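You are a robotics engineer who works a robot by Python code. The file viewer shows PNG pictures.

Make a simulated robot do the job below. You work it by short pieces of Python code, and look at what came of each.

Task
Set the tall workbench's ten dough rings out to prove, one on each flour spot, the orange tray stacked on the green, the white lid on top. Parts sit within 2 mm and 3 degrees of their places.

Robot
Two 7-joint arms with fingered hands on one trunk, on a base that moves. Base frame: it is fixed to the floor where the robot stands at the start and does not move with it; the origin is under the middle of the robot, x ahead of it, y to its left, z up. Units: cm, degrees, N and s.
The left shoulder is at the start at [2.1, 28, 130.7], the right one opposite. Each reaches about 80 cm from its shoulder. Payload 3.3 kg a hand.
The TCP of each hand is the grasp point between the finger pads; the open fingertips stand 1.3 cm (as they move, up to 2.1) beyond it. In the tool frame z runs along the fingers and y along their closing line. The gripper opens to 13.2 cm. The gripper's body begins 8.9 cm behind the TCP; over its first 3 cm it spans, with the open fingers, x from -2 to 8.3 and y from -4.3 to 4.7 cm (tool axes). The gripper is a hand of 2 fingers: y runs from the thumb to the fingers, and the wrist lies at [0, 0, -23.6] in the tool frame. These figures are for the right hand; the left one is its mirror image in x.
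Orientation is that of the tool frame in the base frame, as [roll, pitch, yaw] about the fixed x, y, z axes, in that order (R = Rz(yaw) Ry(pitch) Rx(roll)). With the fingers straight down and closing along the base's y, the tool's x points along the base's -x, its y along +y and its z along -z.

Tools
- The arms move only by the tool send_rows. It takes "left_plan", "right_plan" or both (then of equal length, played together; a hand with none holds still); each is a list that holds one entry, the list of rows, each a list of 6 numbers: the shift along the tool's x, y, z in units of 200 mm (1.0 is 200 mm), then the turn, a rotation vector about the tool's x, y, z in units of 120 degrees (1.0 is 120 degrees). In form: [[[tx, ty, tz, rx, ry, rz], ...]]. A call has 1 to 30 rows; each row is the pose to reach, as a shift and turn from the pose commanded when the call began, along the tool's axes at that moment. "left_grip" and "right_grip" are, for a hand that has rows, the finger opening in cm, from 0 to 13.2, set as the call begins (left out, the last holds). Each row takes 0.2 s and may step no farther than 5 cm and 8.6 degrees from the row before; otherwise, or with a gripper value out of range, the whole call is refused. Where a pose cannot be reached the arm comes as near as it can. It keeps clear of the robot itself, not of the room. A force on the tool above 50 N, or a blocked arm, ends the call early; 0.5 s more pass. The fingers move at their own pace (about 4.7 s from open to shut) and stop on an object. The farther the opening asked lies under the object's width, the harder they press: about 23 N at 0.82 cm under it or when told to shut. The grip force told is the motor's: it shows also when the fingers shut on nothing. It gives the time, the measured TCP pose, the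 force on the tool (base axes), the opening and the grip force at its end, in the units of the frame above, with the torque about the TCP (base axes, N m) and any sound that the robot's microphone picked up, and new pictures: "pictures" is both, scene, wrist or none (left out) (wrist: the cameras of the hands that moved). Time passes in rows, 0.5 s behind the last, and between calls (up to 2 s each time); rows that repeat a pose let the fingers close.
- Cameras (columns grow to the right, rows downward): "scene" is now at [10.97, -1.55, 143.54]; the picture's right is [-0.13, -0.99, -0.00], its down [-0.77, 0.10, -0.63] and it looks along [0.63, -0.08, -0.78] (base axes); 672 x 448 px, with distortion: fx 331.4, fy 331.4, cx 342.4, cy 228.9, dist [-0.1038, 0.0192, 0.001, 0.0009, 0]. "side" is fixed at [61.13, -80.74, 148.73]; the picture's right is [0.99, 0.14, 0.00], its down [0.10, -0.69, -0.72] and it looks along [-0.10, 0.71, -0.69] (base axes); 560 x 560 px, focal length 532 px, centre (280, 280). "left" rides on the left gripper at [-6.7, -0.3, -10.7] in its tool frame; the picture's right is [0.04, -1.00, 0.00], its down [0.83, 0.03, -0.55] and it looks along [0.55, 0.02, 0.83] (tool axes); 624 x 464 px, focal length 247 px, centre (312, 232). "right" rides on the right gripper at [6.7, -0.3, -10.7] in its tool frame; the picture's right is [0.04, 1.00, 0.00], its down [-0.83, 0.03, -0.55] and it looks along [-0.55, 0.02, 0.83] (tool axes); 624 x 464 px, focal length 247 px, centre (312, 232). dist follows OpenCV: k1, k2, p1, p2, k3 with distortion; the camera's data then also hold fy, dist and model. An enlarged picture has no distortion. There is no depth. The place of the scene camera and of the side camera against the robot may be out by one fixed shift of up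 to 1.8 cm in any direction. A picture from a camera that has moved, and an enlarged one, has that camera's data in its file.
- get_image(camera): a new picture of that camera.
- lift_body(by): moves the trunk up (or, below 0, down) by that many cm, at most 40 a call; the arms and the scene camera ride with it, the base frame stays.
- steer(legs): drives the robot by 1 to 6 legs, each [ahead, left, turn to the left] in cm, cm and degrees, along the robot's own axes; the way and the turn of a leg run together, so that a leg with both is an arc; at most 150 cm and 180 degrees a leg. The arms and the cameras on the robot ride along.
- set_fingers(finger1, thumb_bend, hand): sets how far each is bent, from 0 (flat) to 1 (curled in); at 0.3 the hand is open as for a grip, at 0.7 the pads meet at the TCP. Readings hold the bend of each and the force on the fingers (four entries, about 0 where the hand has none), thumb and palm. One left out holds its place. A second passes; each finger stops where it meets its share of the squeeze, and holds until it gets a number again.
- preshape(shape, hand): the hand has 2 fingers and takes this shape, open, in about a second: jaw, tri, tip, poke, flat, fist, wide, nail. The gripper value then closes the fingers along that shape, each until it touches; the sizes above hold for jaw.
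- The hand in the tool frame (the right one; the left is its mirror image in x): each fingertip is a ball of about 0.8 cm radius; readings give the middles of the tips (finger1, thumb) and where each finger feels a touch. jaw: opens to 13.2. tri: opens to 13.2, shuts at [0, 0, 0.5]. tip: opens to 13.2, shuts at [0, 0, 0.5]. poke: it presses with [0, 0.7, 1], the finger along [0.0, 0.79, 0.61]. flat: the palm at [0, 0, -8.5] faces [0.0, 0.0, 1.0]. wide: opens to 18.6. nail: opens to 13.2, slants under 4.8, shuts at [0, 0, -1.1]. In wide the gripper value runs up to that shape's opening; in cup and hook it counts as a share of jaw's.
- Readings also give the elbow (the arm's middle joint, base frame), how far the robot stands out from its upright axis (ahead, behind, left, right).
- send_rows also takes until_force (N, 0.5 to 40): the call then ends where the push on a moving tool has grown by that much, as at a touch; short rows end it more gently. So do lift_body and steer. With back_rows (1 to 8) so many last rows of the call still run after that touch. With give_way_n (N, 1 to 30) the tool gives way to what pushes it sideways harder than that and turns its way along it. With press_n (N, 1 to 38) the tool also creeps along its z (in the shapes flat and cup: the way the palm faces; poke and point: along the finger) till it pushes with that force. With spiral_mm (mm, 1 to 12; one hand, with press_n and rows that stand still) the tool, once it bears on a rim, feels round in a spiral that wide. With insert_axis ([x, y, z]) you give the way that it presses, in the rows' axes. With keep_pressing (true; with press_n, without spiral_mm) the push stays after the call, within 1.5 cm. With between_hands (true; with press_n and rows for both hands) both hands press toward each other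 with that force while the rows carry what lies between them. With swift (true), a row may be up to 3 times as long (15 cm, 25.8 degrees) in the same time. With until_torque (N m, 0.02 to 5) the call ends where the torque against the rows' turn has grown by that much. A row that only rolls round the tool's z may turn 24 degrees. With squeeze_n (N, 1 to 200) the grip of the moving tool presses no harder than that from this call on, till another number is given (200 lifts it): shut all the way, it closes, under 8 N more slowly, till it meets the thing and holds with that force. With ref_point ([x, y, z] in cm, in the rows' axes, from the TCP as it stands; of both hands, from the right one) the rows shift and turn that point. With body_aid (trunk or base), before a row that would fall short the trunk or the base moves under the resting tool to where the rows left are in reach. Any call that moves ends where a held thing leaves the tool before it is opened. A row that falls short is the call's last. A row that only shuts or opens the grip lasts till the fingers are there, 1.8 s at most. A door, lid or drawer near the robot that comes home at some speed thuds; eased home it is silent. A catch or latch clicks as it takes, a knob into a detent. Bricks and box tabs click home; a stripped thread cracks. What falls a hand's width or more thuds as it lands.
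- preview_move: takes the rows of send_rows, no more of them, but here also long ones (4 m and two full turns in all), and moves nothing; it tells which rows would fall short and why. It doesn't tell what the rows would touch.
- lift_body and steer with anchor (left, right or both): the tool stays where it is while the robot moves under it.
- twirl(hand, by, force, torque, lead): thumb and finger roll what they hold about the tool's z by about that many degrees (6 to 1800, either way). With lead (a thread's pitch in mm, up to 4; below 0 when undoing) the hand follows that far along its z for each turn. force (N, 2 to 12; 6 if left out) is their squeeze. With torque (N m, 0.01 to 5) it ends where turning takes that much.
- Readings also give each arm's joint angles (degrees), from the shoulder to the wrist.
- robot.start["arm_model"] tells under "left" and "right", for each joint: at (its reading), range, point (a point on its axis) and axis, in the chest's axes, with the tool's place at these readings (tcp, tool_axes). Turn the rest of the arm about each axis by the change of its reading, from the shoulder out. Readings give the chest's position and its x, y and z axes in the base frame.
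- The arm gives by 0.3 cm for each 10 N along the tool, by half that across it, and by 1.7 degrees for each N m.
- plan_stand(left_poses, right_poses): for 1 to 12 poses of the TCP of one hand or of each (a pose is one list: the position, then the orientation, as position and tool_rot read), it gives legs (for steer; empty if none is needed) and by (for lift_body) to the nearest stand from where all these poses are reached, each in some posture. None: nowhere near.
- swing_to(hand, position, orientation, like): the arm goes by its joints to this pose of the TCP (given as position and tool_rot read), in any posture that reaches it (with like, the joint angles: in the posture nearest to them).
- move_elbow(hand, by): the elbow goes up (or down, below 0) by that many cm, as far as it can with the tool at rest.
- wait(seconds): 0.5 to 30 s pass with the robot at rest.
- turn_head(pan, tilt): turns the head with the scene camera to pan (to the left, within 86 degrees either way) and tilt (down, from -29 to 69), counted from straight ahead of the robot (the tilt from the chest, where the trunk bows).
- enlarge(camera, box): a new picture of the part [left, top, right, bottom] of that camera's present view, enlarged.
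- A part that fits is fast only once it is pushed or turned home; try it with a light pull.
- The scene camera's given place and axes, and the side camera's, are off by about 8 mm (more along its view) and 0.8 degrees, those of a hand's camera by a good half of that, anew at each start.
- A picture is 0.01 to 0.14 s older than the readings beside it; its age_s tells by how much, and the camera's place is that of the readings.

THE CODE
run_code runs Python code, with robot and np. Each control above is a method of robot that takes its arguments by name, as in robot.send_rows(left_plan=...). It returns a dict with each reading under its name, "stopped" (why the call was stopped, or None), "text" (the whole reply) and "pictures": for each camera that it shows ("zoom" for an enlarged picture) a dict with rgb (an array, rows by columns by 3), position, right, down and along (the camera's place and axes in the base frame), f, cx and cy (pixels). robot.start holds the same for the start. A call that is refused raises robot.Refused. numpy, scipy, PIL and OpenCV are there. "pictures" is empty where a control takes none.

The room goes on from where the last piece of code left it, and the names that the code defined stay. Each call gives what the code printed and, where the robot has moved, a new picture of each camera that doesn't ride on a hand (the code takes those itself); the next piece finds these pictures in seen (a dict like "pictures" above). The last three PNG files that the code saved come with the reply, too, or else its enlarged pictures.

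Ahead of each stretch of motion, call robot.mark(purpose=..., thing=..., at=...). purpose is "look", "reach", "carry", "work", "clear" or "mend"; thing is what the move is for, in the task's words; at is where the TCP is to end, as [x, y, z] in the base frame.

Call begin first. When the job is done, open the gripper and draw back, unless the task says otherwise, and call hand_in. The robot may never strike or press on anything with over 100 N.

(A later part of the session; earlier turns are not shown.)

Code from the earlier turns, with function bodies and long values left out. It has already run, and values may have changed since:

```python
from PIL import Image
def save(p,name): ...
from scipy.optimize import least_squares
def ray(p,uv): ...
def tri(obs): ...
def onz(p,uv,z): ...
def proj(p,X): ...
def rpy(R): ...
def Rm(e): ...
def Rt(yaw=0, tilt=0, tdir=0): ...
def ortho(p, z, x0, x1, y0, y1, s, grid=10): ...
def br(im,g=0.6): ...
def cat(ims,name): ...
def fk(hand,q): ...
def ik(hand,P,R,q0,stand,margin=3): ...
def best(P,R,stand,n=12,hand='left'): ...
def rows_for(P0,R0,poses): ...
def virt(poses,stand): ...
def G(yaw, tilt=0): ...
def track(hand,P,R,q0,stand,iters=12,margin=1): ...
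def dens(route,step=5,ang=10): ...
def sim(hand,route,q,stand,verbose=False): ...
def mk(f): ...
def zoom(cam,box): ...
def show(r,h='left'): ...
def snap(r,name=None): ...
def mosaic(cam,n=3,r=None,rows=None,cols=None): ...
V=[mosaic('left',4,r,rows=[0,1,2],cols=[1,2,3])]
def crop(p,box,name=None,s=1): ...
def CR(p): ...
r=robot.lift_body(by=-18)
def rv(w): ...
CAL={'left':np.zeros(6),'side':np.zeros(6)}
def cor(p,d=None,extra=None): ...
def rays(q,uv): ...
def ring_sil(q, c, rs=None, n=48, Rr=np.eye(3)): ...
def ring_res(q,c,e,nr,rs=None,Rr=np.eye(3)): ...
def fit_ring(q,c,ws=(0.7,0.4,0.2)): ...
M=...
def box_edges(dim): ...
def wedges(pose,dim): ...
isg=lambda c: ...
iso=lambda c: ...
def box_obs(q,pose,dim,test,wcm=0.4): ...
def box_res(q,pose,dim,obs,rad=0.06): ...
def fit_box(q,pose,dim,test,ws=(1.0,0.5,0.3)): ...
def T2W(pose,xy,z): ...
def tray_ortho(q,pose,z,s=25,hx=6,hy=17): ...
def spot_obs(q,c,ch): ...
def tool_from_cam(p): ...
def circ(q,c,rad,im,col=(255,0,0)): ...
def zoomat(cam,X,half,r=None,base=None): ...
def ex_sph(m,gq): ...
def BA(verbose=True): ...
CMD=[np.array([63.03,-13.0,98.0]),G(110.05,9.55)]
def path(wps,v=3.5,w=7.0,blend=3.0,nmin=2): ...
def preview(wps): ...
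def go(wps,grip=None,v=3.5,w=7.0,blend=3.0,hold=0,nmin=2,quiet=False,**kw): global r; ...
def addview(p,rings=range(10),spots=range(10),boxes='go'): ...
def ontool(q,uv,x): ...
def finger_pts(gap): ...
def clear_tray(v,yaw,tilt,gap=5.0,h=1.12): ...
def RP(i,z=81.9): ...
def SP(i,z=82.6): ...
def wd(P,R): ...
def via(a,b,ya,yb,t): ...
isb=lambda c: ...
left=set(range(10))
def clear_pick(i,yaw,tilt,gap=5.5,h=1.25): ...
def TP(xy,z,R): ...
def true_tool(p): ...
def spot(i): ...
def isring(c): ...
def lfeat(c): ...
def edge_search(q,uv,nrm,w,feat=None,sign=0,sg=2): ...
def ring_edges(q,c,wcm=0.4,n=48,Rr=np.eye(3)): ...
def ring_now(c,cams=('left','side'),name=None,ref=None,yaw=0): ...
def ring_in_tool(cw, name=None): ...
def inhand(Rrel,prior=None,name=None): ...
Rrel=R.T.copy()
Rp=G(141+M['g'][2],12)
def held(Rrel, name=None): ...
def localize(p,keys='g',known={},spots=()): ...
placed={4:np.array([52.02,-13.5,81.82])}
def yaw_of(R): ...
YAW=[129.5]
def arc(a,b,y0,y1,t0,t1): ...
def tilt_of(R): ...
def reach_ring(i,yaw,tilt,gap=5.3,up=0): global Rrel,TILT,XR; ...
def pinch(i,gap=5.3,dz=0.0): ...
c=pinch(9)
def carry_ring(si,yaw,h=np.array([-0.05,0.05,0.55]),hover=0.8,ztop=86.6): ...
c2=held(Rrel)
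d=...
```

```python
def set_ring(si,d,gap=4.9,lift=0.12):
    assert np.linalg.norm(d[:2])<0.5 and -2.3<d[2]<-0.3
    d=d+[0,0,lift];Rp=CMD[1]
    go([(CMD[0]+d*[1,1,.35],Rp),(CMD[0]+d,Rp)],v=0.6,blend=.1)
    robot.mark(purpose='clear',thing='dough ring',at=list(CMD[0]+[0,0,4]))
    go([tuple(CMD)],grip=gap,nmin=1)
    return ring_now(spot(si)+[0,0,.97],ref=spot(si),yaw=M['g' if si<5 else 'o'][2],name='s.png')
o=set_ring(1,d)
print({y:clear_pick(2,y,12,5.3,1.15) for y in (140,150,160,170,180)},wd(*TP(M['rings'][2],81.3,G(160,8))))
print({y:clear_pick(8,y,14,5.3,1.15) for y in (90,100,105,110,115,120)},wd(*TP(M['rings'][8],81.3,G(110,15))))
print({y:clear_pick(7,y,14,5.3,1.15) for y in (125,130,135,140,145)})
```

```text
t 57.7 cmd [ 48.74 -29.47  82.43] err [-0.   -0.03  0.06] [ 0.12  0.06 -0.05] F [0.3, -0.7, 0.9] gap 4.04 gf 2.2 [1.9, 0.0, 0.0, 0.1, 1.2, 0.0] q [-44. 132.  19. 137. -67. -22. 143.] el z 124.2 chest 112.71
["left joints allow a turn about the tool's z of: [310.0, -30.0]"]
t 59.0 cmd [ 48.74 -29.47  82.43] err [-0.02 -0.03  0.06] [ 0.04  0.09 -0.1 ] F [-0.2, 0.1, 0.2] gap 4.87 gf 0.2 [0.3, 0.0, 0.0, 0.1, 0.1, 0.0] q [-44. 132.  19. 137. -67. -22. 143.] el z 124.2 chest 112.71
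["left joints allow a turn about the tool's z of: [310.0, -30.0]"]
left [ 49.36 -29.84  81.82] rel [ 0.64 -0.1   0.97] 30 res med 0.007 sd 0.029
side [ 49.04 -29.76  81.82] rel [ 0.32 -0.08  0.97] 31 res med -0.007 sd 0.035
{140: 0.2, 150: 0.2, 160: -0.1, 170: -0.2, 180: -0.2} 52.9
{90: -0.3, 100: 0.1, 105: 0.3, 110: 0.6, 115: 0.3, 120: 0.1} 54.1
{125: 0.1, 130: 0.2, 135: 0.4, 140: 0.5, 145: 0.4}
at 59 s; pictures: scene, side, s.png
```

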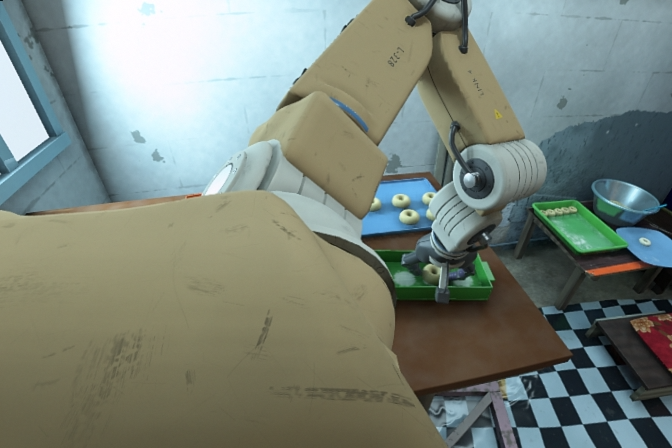

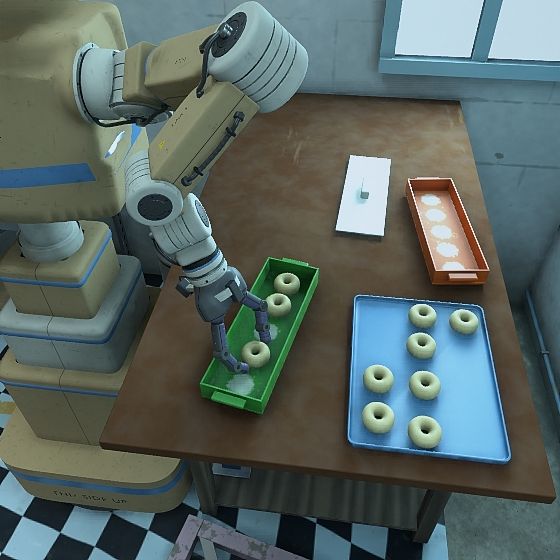

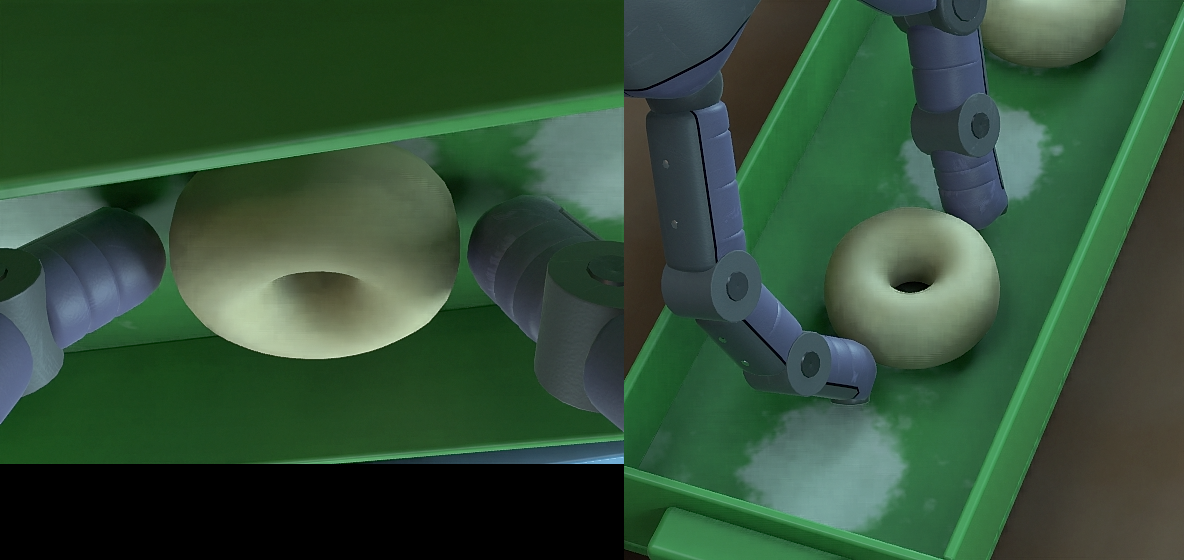

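```python
def on_floor(si,name=None):
    # ring on the tray floor, possibly squeezed along the closing line: side camera
    c=spot(si)+[0,0,.98];zs=zoomat('side',c,47);qs=cor(zs);Y=CMD[1][:,1];x=np.r_[c[:2],0.96]
    RR=lambda s:np.eye(3)+(s-1)*np.outer(Y,Y)
    for w in (.5,.25,.12):
        e,n=ring_edges(qs,np.r_[x[:2],c[2]],w,72,RR(x[2]))
        if len(e)<15: print('not seen');return None
        s=least_squares(lambda y:np.r_[ring_res(qs,np.r_[y[:2],c[2]],e,n,None,RR(y[2])),(y[2]-.94)*.5],x,loss='cauchy',f_scale=w/5);x=s.x
    if name: Image.fromarray(br(zs['rgb'],.8)).save(name)
    print('on floor: off',x[:2]-c[:2],'squash %.2f'%x[2],(np.abs(s.fun)<.04).sum());return np.r_[c[:2]-x[:2],0]
robot.mark(purpose='mend',thing='dough ring',at=list(CMD[0]+[-.3,.13,0]))
go([tuple(CMD)],grip=4.15,nmin=1)
d=on_floor(1)
go([(CMD[0]+d+[0,0,.04],CMD[1])])
d=on_floor(1,'s.png')
```

```text
t 60.0 cmd [ 48.74 -29.47  82.43] err [-0.01 -0.03  0.05] [ 0.12  0.06 -0.05] F [-0.5, 0.2, 0.0] gap 4.23 gf 2.1 [1.6, 0.1, 0.0, 0.0, 1.4, 0.0] q [-44. 132.  19. 137. -67. -22. 143.] el z 124.2 chest 112.71
["left joints allow a turn about the tool's z of: [310.0, -30.0]"]
on floor: off [ 0.3 -0.1] squash 0.97 46
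t 60.8 cmd [ 48.44 -29.37  82.47] err [0.07 0.11 0.05] [ 0.12  0.06 -0.05] F [0.6, -0.2, 1.5] gap 4.14 gf 1.0 [2.0, 0.0, 0.0, 0.1, 1.0, 0.1] q [-45. 133.  19. 138. -67. -23. 144.] el z 124.26 chest 112.71
["left joints allow a turn about the tool's z of: [310.0, -20.0]"]
on floor: off [0.05 0.13] squash 0.92 44
at 61 s; pictures: scene, side, s.png
```

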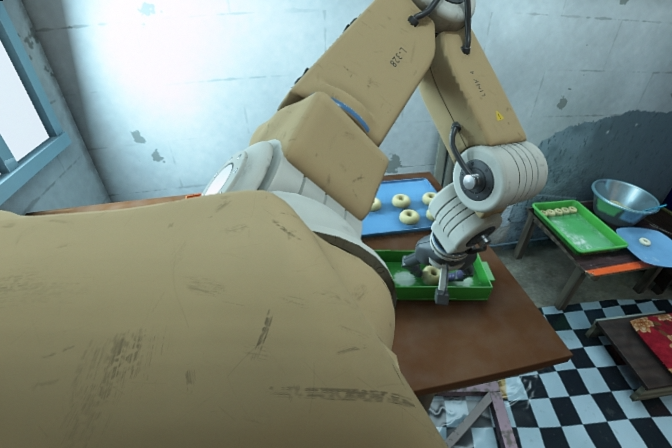

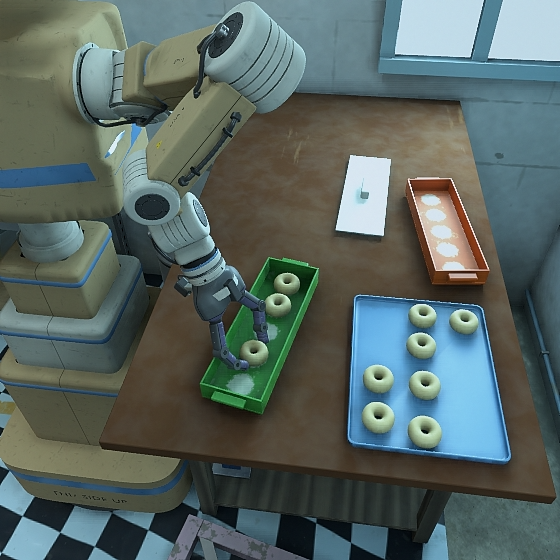

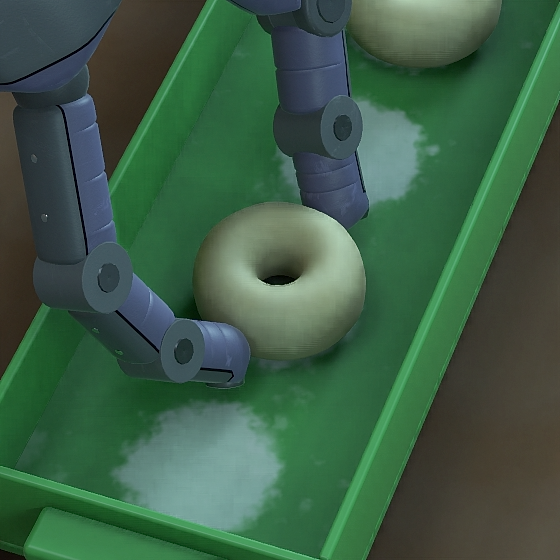

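```python
go([(CMD[0]+d*0.7,CMD[1])],nmin=1)
d=on_floor(1)
def release(si,gap=4.9,up=3.8):
    robot.mark(purpose='clear',thing='dough ring',at=list(CMD[0]+[0,0,up]))
    go([tuple(CMD)],grip=gap,nmin=1)
    go([(CMD[0]+[0,0,up],CMD[1])],v=2)
    o=ring_now(spot(si)+[0,0,.97],ref=spot(si),yaw=M['g' if si<5 else 'o'][2],name='s.png');placed[si]=o[-1]
if np.linalg.norm(d)<.13: release(1)
```

```text
t 61.3 cmd [ 48.41 -29.46  82.47] err [ 0.11 -0.05 -0.02] [ 0.12  0.06 -0.05] F [-0.2, 0.4, 0.8] gap 4.13 gf 0.5 [1.7, 0.0, 0.0, 0.1, 1.2, 0.0] q [-45. 133.  19. 138. -67. -22. 144.] el z 124.26 chest 112.71
["left joints allow a turn about the tool's z of: [310.0, -30.0]"]
on floor: off [0.06 0.11] squash 0.90 46
t 62.3 cmd [ 48.41 -29.46  82.47] err [ 0.11 -0.05 -0.03] [ 0.04  0.09 -0.1 ] F [0.1, 0.4, 0.3] gap 4.88 gf 0.1 [0.6, 0.0, 0.0, 0.0, 0.0, 0.0] q [-45. 133.  19. 138. -67. -22. 144.] el z 124.26 chest 112.71
["left joints allow a turn about the tool's z of: [310.0, -30.0]"]
t 63.4 cmd [ 48.41 -29.46  86.27] err [-0.04  0.04 -0.05] [ 0.04  0.09 -0.1 ] F [0.8, 0.0, -0.8] gap 4.93 gf 0.0 [0.1, 0.0, 0.0, 0.0, 0.1, 0.0] q [-35. 132.  19. 140. -70. -15. 142.] el z 126.92 chest 112.71
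["left joints allow a turn about the tool's z of: [310.0, -30.0]"]
left [ 49.02 -29.56  81.82] rel [0.26 0.11 0.97] 34 res med -0.002 sd 0.018
side [ 48.79 -29.59  81.82] rel [0.03 0.03 0.97] 25 res med -0.001 sd 0.022
at 63 s; pictures: scene, side, s.png
```

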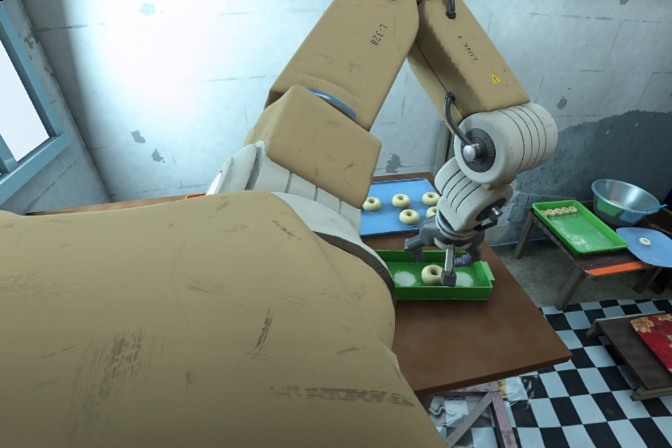

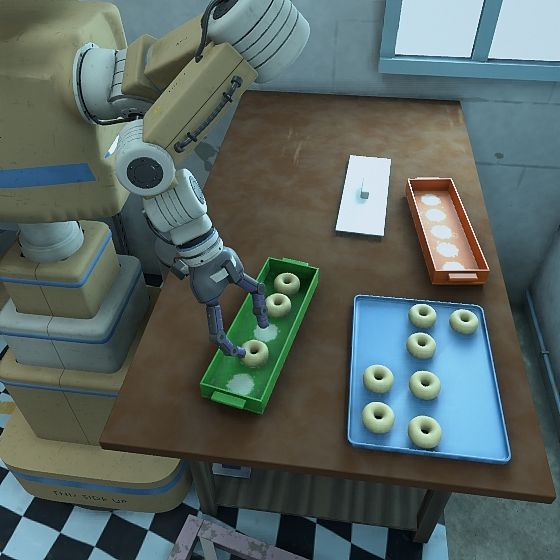

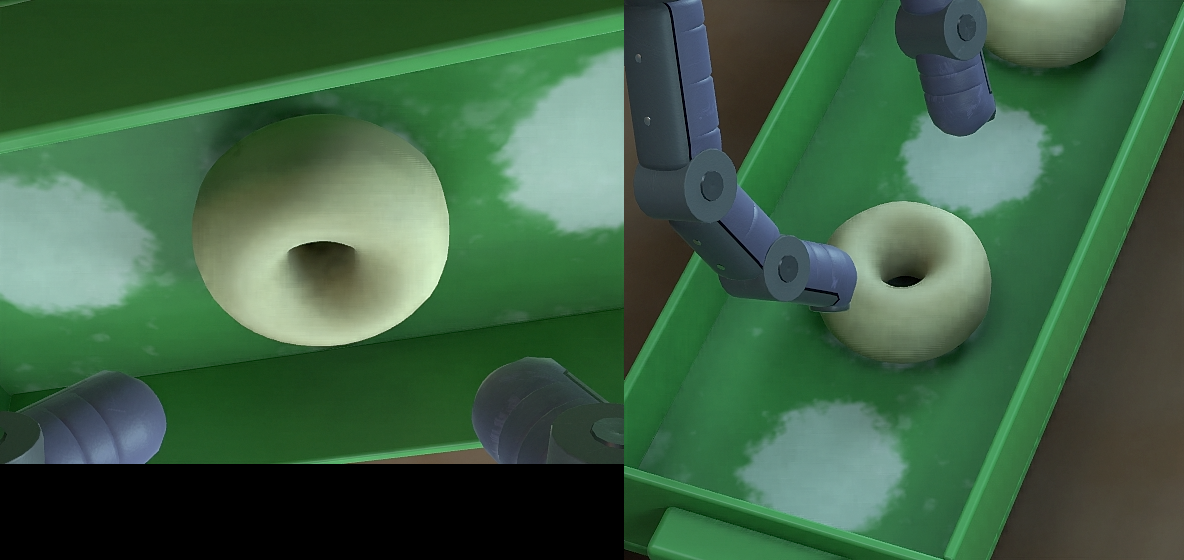

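```python
V.append(mosaic('left',2,r));localize(V[-1],'g',{},[0,2]);addview(V[-1],rings=left,spots=[0,2],boxes='g');BA()
print(true_tool(V[-1])[0]-CMD[0])
reach_ring(8,110,16)
```

```text
loc [-0.09 -0.11 -0.19  0.   -0.   -0.08] {'g': [(0, 19), (3, 4), (6, 18), (11, 4)]} 0 2 mad 0.003
rings [(5, [0.11, 0.01]), (6, [0.06, 0.03]), (7, [0.14, -0.02]), (8, [0.07, 0.02])] 
spots [(0, [-0.02, -0.01]), (2, [-0.0, 0.01])] 
box [('g', [(0, 19), (3, 5), (6, 18), (11, 4)])]
rms [0.016, 0.002, 0.007, 0.208]
g [ 49.91 -24.22 -11.32] +- [0.05 0.06 0.12]
o [80.69  6.16  7.63] +- [0.07 0.08 0.14]
dim [ 4.79 14.58 83.87 80.47] +- [0.01 0.03 0.05 0.06]
zf [80.9] +- [0.06]
zr [81.25] +- [0.06]
rings [[ 67.95  75.58  82.34  75.03  81.67  68.26  75.15  68.26  74.68  81.84]
 [-19.72 -17.65 -18.11 -24.15 -26.13 -31.5  -31.75 -38.2  -39.65 -38.19]] +- [0.06 0.06]
RS [1.54 0.78 1.04] +- [0.07 0.07 0.03]
spots [[ 47.8   48.84  49.93  50.98  52.06  82.18  81.38  80.71  79.92  79.26]
 [-34.94 -29.61 -24.23 -18.85 -13.42  -4.68   0.76   6.15  11.65  17.  ]] +- [0.07 0.07]
left [-0.15 -0.03 -0.43  0.36 -0.09 -0.61] +- [0.05 0.04 0.05 0.06 0.09 0.1 ]
side [-0.64  0.4   0.71  0.09  0.02  0.64] +- [0.16 0.09 0.17 0.05 0.1  0.09]
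dv [[-0.02  0.01  0.11 -0.01  0.07  0.02]
 [ 0.03 -0.06 -0.05  0.02 -0.04  0.07]
 [ 0.03 -0.    0.02 -0.05  0.03 -0.04]
 [-0.04  0.06 -0.07 -0.   -0.06  0.04]
 [ 0.06 -0.02  0.05  0.05  0.02 -0.12]
 [-0.05 -0.03 -0.09  0.02 -0.02 -0.02]] +- [0.04 0.04 0.04 0.06 0.06 0.05]
[ 0.15 -0.08 -0.02]
every row is in reach 0.6
t 66.6 cmd [ 74.63 -39.52  83.98] err [-0.04 -0.03 -0.12] [ 0.13 -0.06 -0.07] F [0.0, -0.2, 0.3] gap 5.27 gf 0.1 [0.0, 0.0, 0.1, 0.0, 0.1, 0.0] q [-60. 119.  10.  43. -33.  43.  24.] el z 116.7 chest 112.75
["left joints allow a turn about the tool's z of: [260.0, -160.0]"]
ring by hand camera [ 74.57 -39.55  81.32] vs map [-0.11  0.1   0.07] n 72 rms 0.017
at 67 s; pictures: scene, side, 308_zoom.png, 309_zoom.png, 313_zoom.png
```

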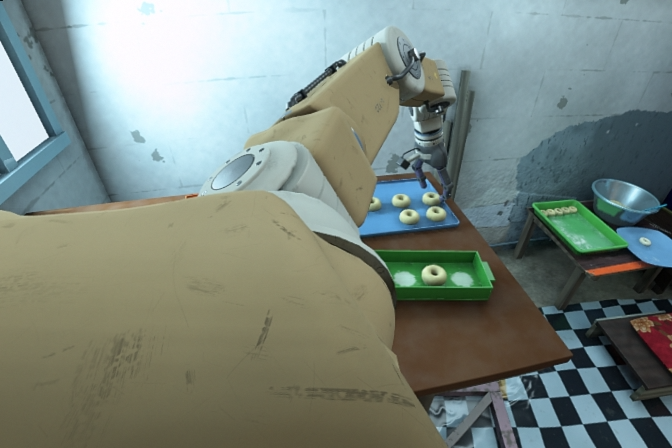

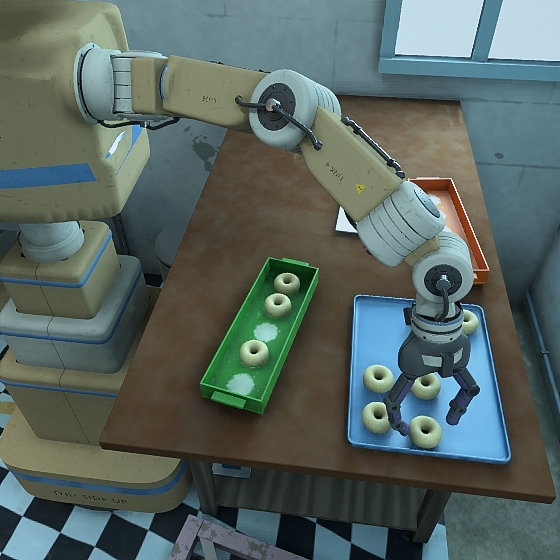

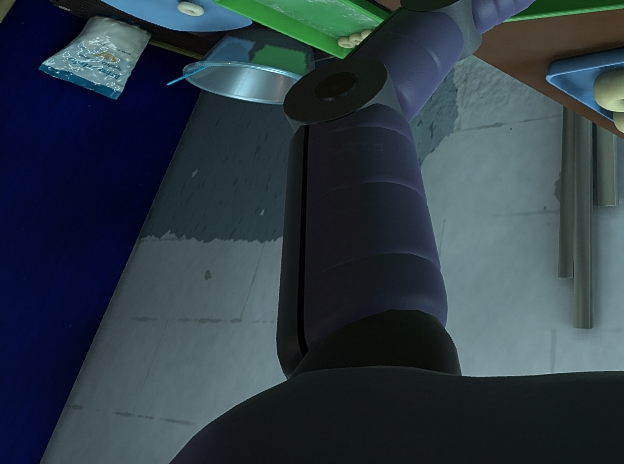

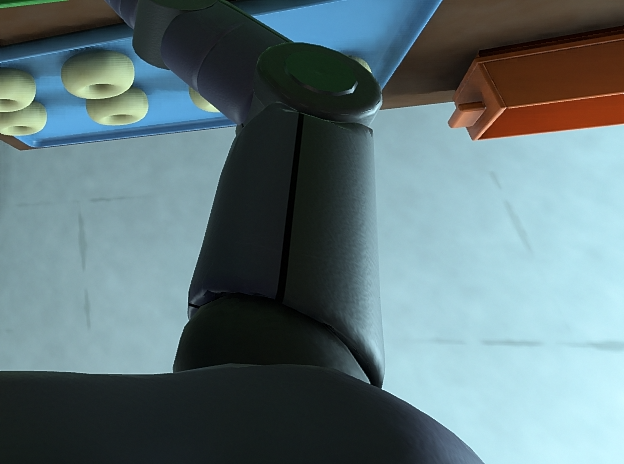

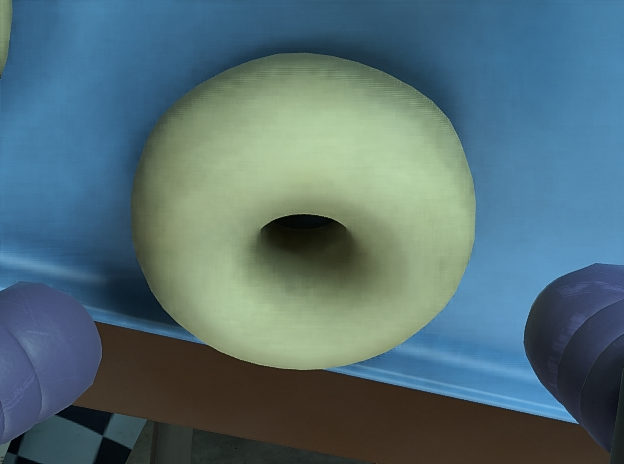

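```python
PITCH=5.48
c=pinch(8,dz=-0.04)
assert 3.9<r['left_finger_gap']<4.5
d=carry_ring(0,49+M['g'][2],hover=1.5)
```

```text
t 67.9 cmd [ 74.5  -39.37  81.76] err [-0.19  0.01  0.16] [-0.09 -0.03  0.  ] F [-0.6, -0.3, 4.1] gap 5.25 gf 0.0 [3.7, 0.0, 0.0, 0.0, 0.1, 0.1] q [-64. 118.  12.  43. -30.  42.  26.] el z 115.68 chest 112.76
["left joints allow a turn about the tool's z of: [250.0, -150.0]"]
t 68.7 cmd [ 74.5  -39.37  81.76] err [-0.21  0.    0.18] [-0.13  0.06 -0.13] F [-0.7, -0.3, 2.9] gap 4.45 gf 1.9 [3.5, 0.0, 0.0, 0.0, 1.6, 0.0] q [-64. 118.  12.  43. -30.  42.  26.] el z 115.68 chest 112.75
["left joints allow a turn about the tool's z of: [250.0, -150.0]"]
[[0.0, 3.05, 0.54], [0.02, -2.96, 0.48]] [[-0.28, 2.86, 1.23], [-0.06, -2.69, 1.0]]
held: tool [0.07 0.08 0.61] squash 0.98 n 72 rms 0.014 hand [ 74.44 -39.61  81.33] with side [ 74.44 -39.61  81.33] 67
every row is in reach
t 72.6 cmd [ 47.87 -34.94  83.95] err [ 0.04  0.04 -0.01] [-0.06  0.08  0.02] F [0.6, -0.1, -0.5] gap 4.18 gf 1.5 [1.2, 0.0, 0.1, 0.0, 1.1, 0.1] q [-19. 116.  -4. 107. -41.  22. -21.] el z 123.32 chest 112.75
["left joints allow a turn about the tool's z of: [170.0, -200.0]"]
held: tool [0.11 0.05 0.69] squash 0.93 n 72 rms 0.020 hand [ 47.65 -35.02  83.32] with side [ 47.65 -35.02  83.32] 53
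to go [ 0.11  0.05 -1.42]
at 73 s; pictures: scene, side, w.png
```

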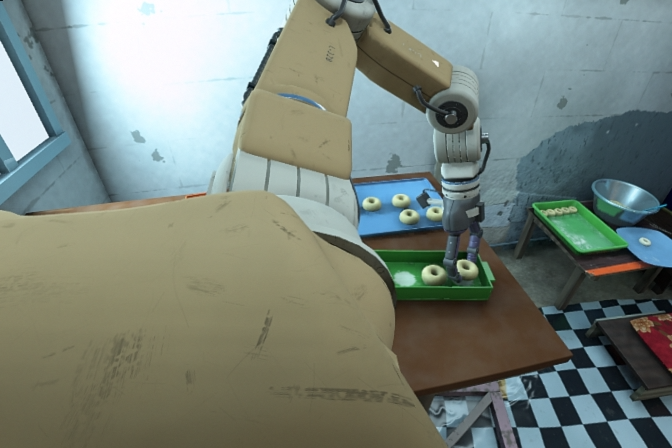

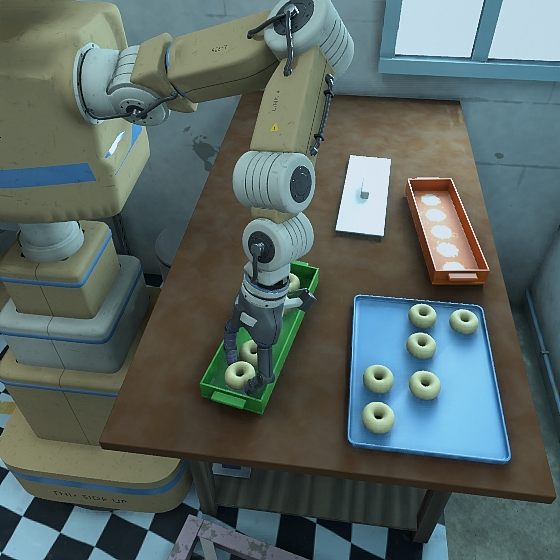

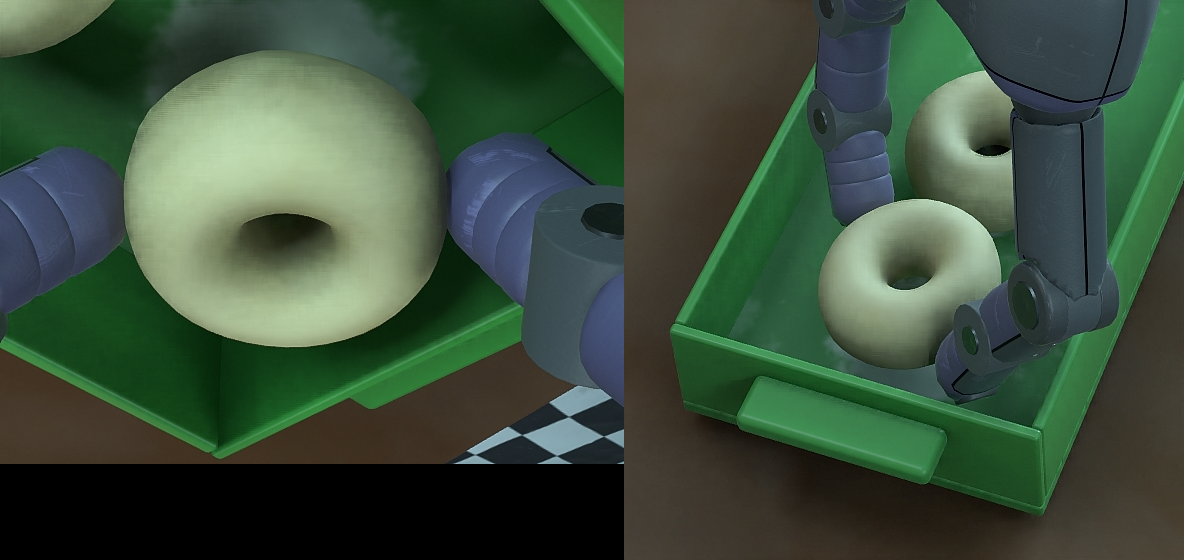

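```python
def lower(si,d,zt=None):
    assert np.linalg.norm(d[:2])<0.5 and -2.3<d[2]<-0.3
    e=np.array(r['left_position'])-CMD[0];d=d+0.6*e*[1,1,0];Rp=CMD[1]
    d[2]=(82.53 if zt is None else zt)-CMD[0][2]
    go([(CMD[0]+d*[1,1,.3],Rp),(CMD[0]+d,Rp)],v=0.6,blend=.1)
    d=on_floor(si,'w.png')
    return None if d is None else d+[0,.04,0]
d=lower(0,d)
if np.linalg.norm(d)<.12: release(0,gap=4.8)
```

```text
t 73.6 cmd [ 48.01 -34.87  82.53] err [ 0.04  0.06 -0.1 ] [-0.   -0.    0.02] F [-0.6, 0.5, 0.6] gap 4.14 gf 2.4 [1.3, 0.0, 0.0, 0.0, 1.7, 0.1] q [-22. 116.  -3. 107. -39.  20. -22.] el z 122.28 chest 112.75
["left joints allow a turn about the tool's z of: [170.0, -200.0]"]
on floor: off [0.14 0.08] squash 0.90 43
at 74 s; pictures: scene, side, w.png
```

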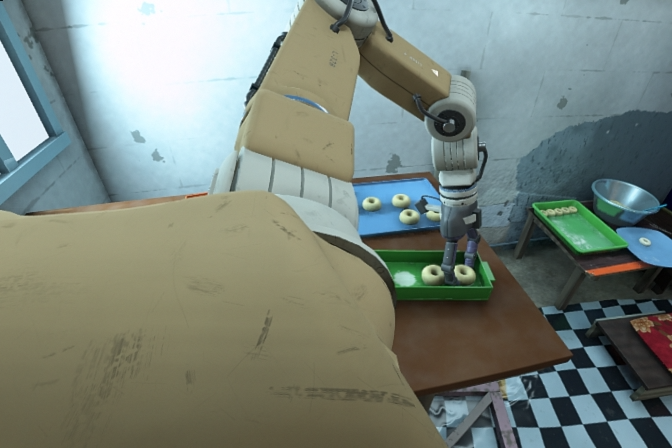

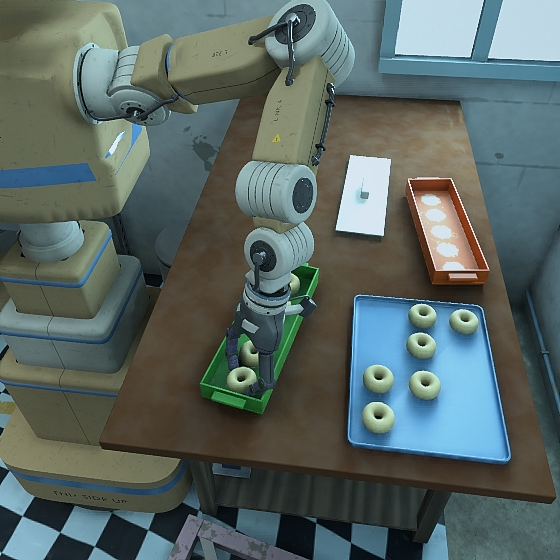

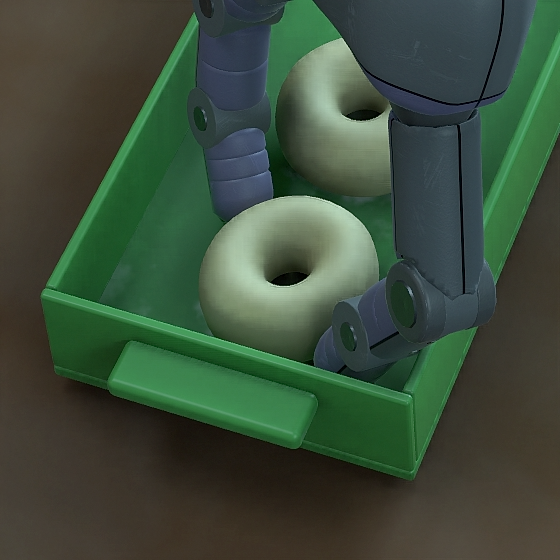

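```python
def held(Rrel,name=None):
    z=zoom('left',[244,172,396,285]);z['cam']='left';z['cx']-=.5;z['cy']-=.5;z['rgb']=np.ascontiguousarray(z['rgb'])
    q=cor(z);Pn,Rn=tool_from_cam(z);x=np.array([0,0,.5,0.93]);RR=lambda s:Rn@np.diag([1,s,1])@Rrel
    for w in (.5,.25,.12):
        e,nr=ring_edges(q,Pn+Rn@x[:3],w,72,RR(x[3]));s=least_squares(lambda x:ring_res(q,Pn+Rn@x[:3],e,nr,None,RR(x[3])),x,loss='cauchy',f_scale=w/5);x=s.x
    oc=Rn.T@(q['position']-Pn);up=Rrel[:,2];dd=x[:3]-oc;h=oc+dd*((np.array([0,0,.5])@up-.08-oc@up)/(dd@up))
    Pe=(CMD[0]+np.array(r['left_position']))/2;Xh=Pe+CMD[1]@h
    zs=zoomat('side',Xh,47);qs=cor(zs);y=np.r_[Xh[:2],x[3],1];n=0;R2=lambda y:RR(y[2])*y[3]
    for w in (.4,.2,.12):
        e2,n2=ring_edges(qs,np.r_[y[:2],Xh[2]],w,72,R2(y))
        if len(e2)<15:break
        s2=least_squares(lambda y:np.r_[ring_res(qs,np.r_[y[:2],Xh[2]],e2,n2,None,R2(y)),(y[2]-x[3])*1.,(y[3]-1.01)*2],y,loss='cauchy',f_scale=w/5);y=s2.x;n=(np.abs(s2.fun[:-2])<.04).sum()
    c=np.r_[y[:2],Xh[2]]
    print('held: tool',h,'squash %.2f'%x[3],'n',len(e),'rms %.3f'%np.std(s.fun),'hand',Xh,'side',y,n)
    c=Xh if n<28 or np.linalg.norm(c-Xh)>.4 else Xh+(c-Xh)*[.85,.55,0]
    if name: cat([z['rgb'],br(zs['rgb'],.8)],name)
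    return c
robot.mark(purpose='carry',thing='dough ring',at=list(CMD[0]+d))
go([(CMD[0]+d,CMD[1])],nmin=1)
d=on_floor(0)
if np.linalg.norm(d)<.13: release(0,gap=4.8)
def tray_now(k):
    p=mosaic('side',4,rows=[1,2],cols=[1,2] if k=='g' else [2,3]);f=fit_box(cor(p),M[k],M['dim'],isg if k=='g' else iso,(.4,.2));print('tray',k,f[0]-M[k]);return f[0]
tray_now('g');
```

```text
t 74.1 cmd [ 47.87 -34.91  82.53] err [0.09 0.03 0.  ] [-0.   -0.    0.02] F [-0.4, 0.4, -0.2] gap 4.14 gf 2.0 [1.3, 0.0, 0.0, 0.0, 1.2, 0.0] q [-23. 116.  -3. 107. -39.  20. -21.] el z 122.71 chest 112.75
["left joints allow a turn about the tool's z of: [170.0, -200.0]"]
on floor: off [0.04 0.02] squash 0.90 42
t 75.1 cmd [ 47.87 -34.91  82.53] err [-0.05  0.09 -0.08] [-0.   -0.    0.02] F [-1.1, 0.9, 0.2] gap 4.65 gf 0.0 [0.3, 0.0, 0.0, 0.0, 0.9, 0.0] q [-23. 116.  -3. 107. -39.  20. -21.] el z 122.71 chest 112.7
["left joints allow a turn about the tool's z of: [170.0, -200.0]"]
t 76.2 cmd [ 47.87 -34.91  86.33] err [ 0.06 -0.08  0.05] [-0.   -0.    0.02] F [0.4, 0.1, 0.9] gap 4.8 gf 0.0 [0.1, 0.0, 0.0, 0.0, 0.1, 0.0] q [-15. 118.  -5. 108. -43.  24. -20.] el z 124.56 chest 112.7
["left joints allow a turn about the tool's z of: [170.0, -200.0]"]
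left [ 47.58 -35.06  81.87] rel [-0.16 -0.12  0.97] 47 res med 0.029 sd 0.017
side [ 47.85 -35.13  81.87] rel [ 0.12 -0.14  0.97] 19 res med -0.000 sd 0.006
tray g [ 0.04 -0.03  0.24]
at 76 s; pictures: scene, side, s.png
```

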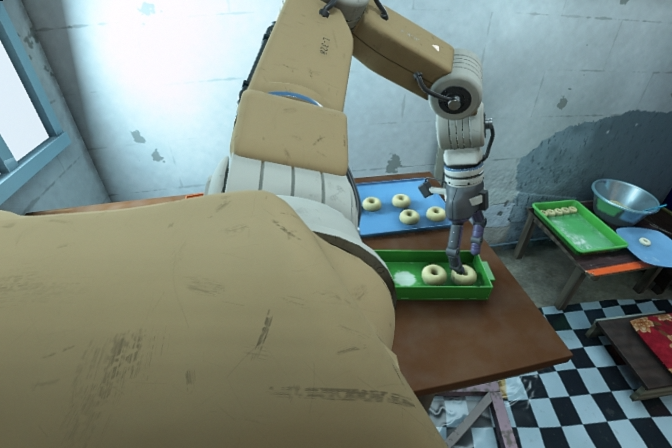

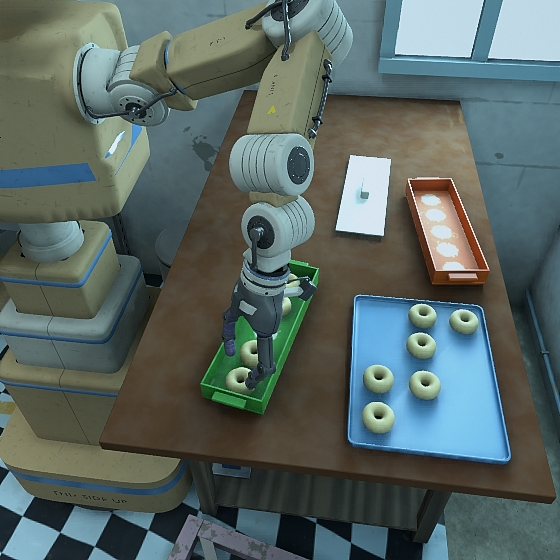

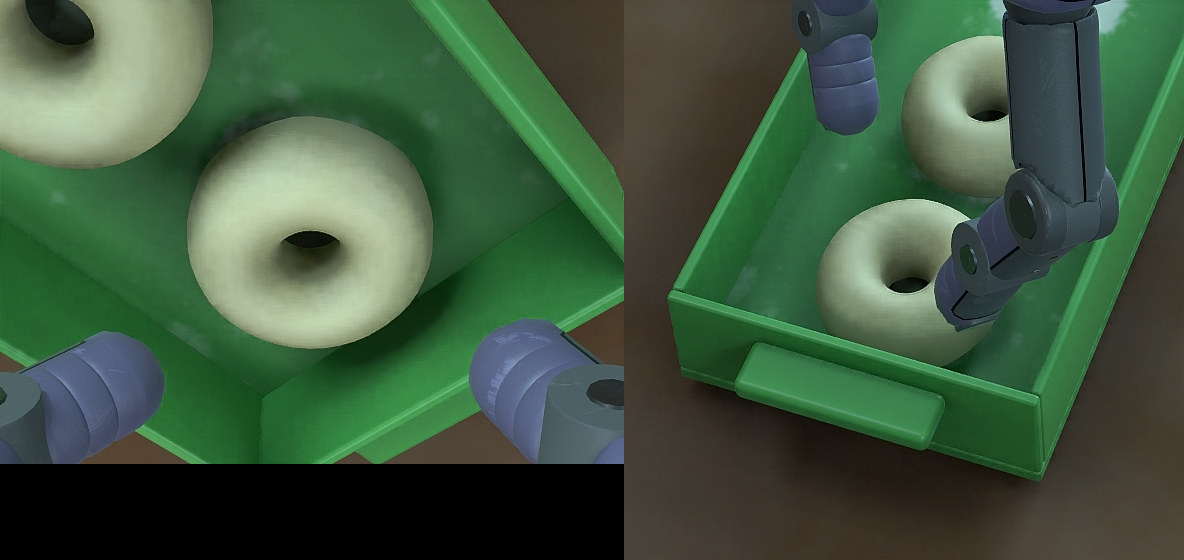

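```python
TRAY={'g':tray_now('g'),'o':M['o'].copy()}
def spot(i): return T2W(TRAY['g' if i<5 else 'o'],[0,(i%5-2)*PITCH],M['zf'][0])[0]
def spot_tex(i):
    k='g' if i<5 else 'o';l=np.r_[M['spots'][i]-M[k][:2],0]@rv([0,0,M[k][2]]);return T2W(TRAY[k],l[:2],M['zf'][0])[0]
def localize(p,keys='g',known={},spots=()):
    dv=np.zeros(6);sig=np.array([.1,.1,.1,.15,.15,.15])
    for w in (.5,.25):
        q=cor(p,CAL['left']+dv)
        ob={k:box_obs(q,TRAY[k],M['dim'],isg if k=='g' else iso,w) for k in keys}
        ro=[(c,)+ring_edges(q,c,w*.7) for c in known.values()];ro=[a for a in ro if len(a[1])>20]
        so=[(i,spot_obs(q,spot_tex(i),0 if i<5 else 2)) for i in spots];so=[(i,o[0]) for i,o in so if o and 11.2<o[2]<13.5]
        def f(x):
            q=cor(p,CAL['left']+x);o=[box_res(q,TRAY[k],M['dim'],ob[k]) for k in keys]+[ring_res(q,c,e,n)*.5 for c,e,n in ro]
            o+=[2*(onz(q,uv,M['zf'][0])-spot_tex(i))[:2] for i,uv in so]
            return np.r_[np.concatenate(o),x/sig*.012]
        s=least_squares(f,dv,loss='soft_l1',f_scale=w/10);dv=s.x
    p['dv']=dv;print('loc',dv,{k:[(a,len(b)) for a,b in ob[k]] for k in keys},len(ro),len(so),'mad %.3f'%np.median(np.abs(s.fun)));return cor(p)
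def check_rings(q,idx):
    for i in idx:
        f=fit_ring(q,spot(i)+[0,0,.97],(.4,.2))
        if f: print('  ring',i,((f[0]-spot(i))@rv([0,0,TRAY['g' if i<5 else 'o'][2]]))[:2],(np.abs(f[3])<.06).sum(),'med %.3f sd %.3f'%(np.median(f[3]),np.std(f[3])))
p=mosaic('left',2,r);q=localize(p,'g');check_rings(q,[0,1])
reach_ring(2,146,10,gap=5.2)
p=mosaic('side',5,rows=[2,3],cols=[1,2]);print(fit_box(cor(p),TRAY['g'],M['dim'],isg,(.3,.2))[0]-TRAY['g']);check_rings(cor(p),[0,1,3,4])
crop(p,[950,1250,1650,2120],'s.png');
```

```text
tray g [ 0.04 -0.03  0.24]
loc [ 0.16 -0.15 -0.01  0.02  0.15 -0.03] {'g': [(2, 12), (3, 10), (4, 9), (9, 4)]} 0 0 mad 0.001
  ring 0 [ 0.03 -0.11] 48 med 0.011 sd 0.016
  ring 1 [0.06 0.05] 48 med 0.009 sd 0.013
every row is in reach 0.2
t 80.9 cmd [ 82.27 -18.06  83.99] err [ 0.07 -0.14  0.04] [ 0.22 -0.03 -0.27] F [0.0, -0.4, 0.0] gap 5.13 gf 0.1 [0.1, 0.1, 0.0, 0.0, 0.0, 0.1] q [-19. 105. -29.  44. -48.  40.  30.] el z 117.41 chest 112.66
["left joints allow a turn about the tool's z of: [300.0, -160.0]"]
ring by hand camera [ 82.18 -18.08  81.33] vs map [-0.16  0.03  0.08] n 72 rms 0.012
[ 0.01  0.   -0.03]
  ring 0 [ 0.02 -0.12] 28 med -0.002 sd 0.011
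  ring 1 [0.04 0.02] 42 med 0.006 sd 0.015
  ring 3 [0.15 0.01] 31 med -0.001 sd 0.017
  ring 4 [ 0.02 -0.04] 34 med 0.009 sd 0.023
at 81 s; pictures: scene, side, s.png
```

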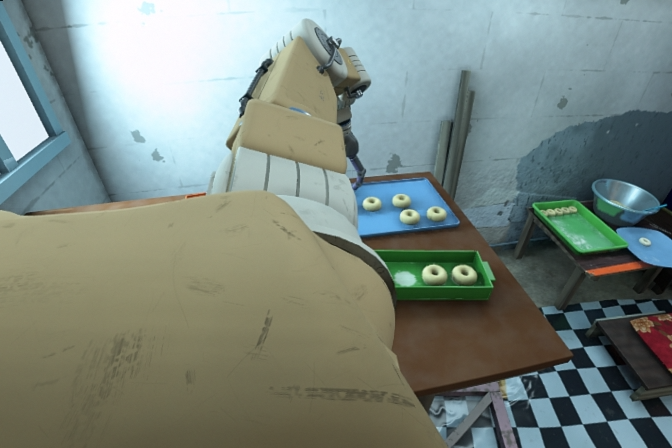

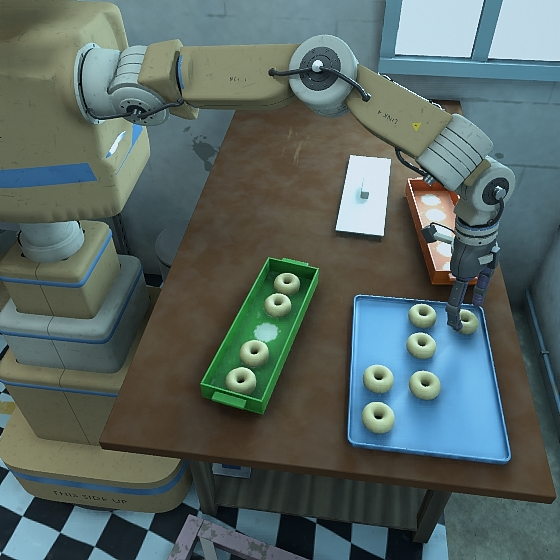

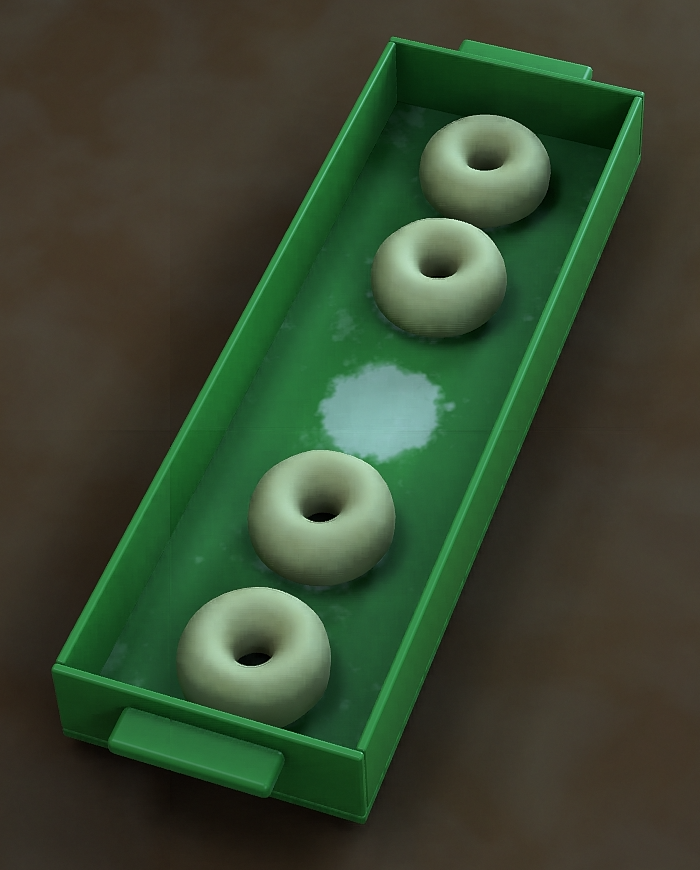

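```python
def finish(si,d,gap=4.8):
    d=lower(si,d)
    if d is None: return
    if np.linalg.norm(d)>.11 and np.linalg.norm(d)<.45:
        go([(CMD[0]+d,CMD[1])],nmin=1);d=on_floor(si)+[0,.04,0]
    if np.linalg.norm(d)<.125: release(si,gap=gap)
    else: print('NOT released',d)
c=pinch(2,gap=5.2,dz=0.03)
assert 3.9<r['left_finger_gap']<4.55
d=carry_ring(2,139+TRAY['g'][2],h=np.array([0,.05,.58]),hover=1.0)
finish(2,d)
```

```text
t 81.9 cmd [ 82.07 -18.    81.85] err [0.05 0.1  0.07] [ 0.16 -0.11 -0.27] F [-0.5, -0.5, 1.4] gap 5.14 gf 0.0 [0.8, 0.0, 0.0, 0.1, 0.0, 0.1] q [-20. 103. -28.  45. -46.  38.  31.] el z 116.54 chest 112.66
["left joints allow a turn about the tool's z of: [290.0, -160.0]"]
t 82.8 cmd [ 82.07 -18.    81.85] err [0.03 0.14 0.02] [ 0.22 -0.03 -0.27] F [-0.1, -1.1, 0.6] gap 4.37 gf 2.1 [1.9, 0.0, 0.0, 0.1, 1.1, 0.1] q [-20. 103. -28.  45. -46.  38.  31.] el z 116.54 chest 112.66
["left joints allow a turn about the tool's z of: [290.0, -160.0]"]
[[0.04, 2.89, 0.49], [0.02, -2.89, 0.38]] [[-0.15, 2.51, 0.88], [-0.11, -2.17, 0.32]]
held: tool [0.11 0.05 0.6 ] squash 0.97 n 72 rms 0.013 hand [ 82.23 -18.09  81.29] side [ 82.26 -18.14   0.98   1.01] 43
every row is in reach
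t 86.6 cmd [ 49.93 -24.14  83.47] err [-0.09  0.11 -0.07] [ 0.26 -0.17  0.13] F [-0.4, 0.5, -0.6] gap 4.02 gf 1.7 [1.4, 0.1, 0.1, 0.1, 1.3, 0.1] q [ 18. 108. -28. 136. -68.  -6.  78.] el z 120.77 chest 112.57
["left joints allow a turn about the tool's z of: [250.0, -90.0]"]
held: tool [0.09 0.1  0.6 ] squash 0.92 n 63 rms 0.014 hand [ 49.93 -24.3   82.86] side [ 50.1  -24.44   0.92   1.01] 66
to go [-0.12  0.12 -0.96]
t 87.6 cmd [ 49.76 -23.95  82.53] err [0.14 0.09 0.11] [ 0.26 -0.17  0.13] F [0.1, -0.2, -0.9] gap 3.97 gf 2.3 [1.4, 0.0, 0.1, 0.0, 1.4, 0.0] q [ 17. 107. -29. 136. -67.  -8.  78.] el z 120.05 chest 112.57
["left joints allow a turn about the tool's z of: [250.0, -90.0]"]
on floor: off [0.1 0.1] squash 0.93 54
t 88.1 cmd [ 49.66 -24.02  82.53] err [-0.08  0.04  0.09] [ 0.32 -0.25  0.05] F [0.1, 0.6, -0.2] gap 3.97 gf 1.5 [1.4, 0.0, 0.0, 0.0, 1.4, 0.0] q [ 17. 106. -28. 136. -68.  -8.  78.] el z 119.99 chest 112.57
["left joints allow a turn about the tool's z of: [250.0, -90.0]"]
on floor: off [0.07 0.04] squash 0.93 56
t 89.1 cmd [ 49.66 -24.02  82.53] err [-0.09  0.04  0.09] [ 0.26 -0.17  0.13] F [0.9, 0.2, -0.3] gap 4.73 gf 0.0 [0.0, 0.0, 0.0, 0.0, 0.0, 0.0] q [ 17. 106. -28. 136. -68.  -8.  78.] el z 119.99 chest 112.57
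["left joints allow a turn about the tool's z of: [250.0, -90.0]"]
t 90.4 cmd [ 49.66 -24.02  86.33] err [ 0.1  -0.12  0.  ] [ 0.24 -0.31  0.05] F [-1.3, -1.0, -0.5] gap 4.75 gf 0.0 [0.0, 0.0, 0.1, 0.0, 0.1, 0.0] q [ 20. 111. -23. 138. -70.   0.  80.] el z 122.34 chest 112.57
["left joints allow a turn about the tool's z of: [250.0, -90.0]"]
left [ 49.92 -24.24  81.87] rel [-0.03  0.01  0.97] 33 res med -0.004 sd 0.016
side [ 50.   -24.26  81.87] rel [ 0.04 -0.    0.97] 33 res med 0.009 sd 0.017
at 90 s; pictures: scene, side, w.png, s.png
```

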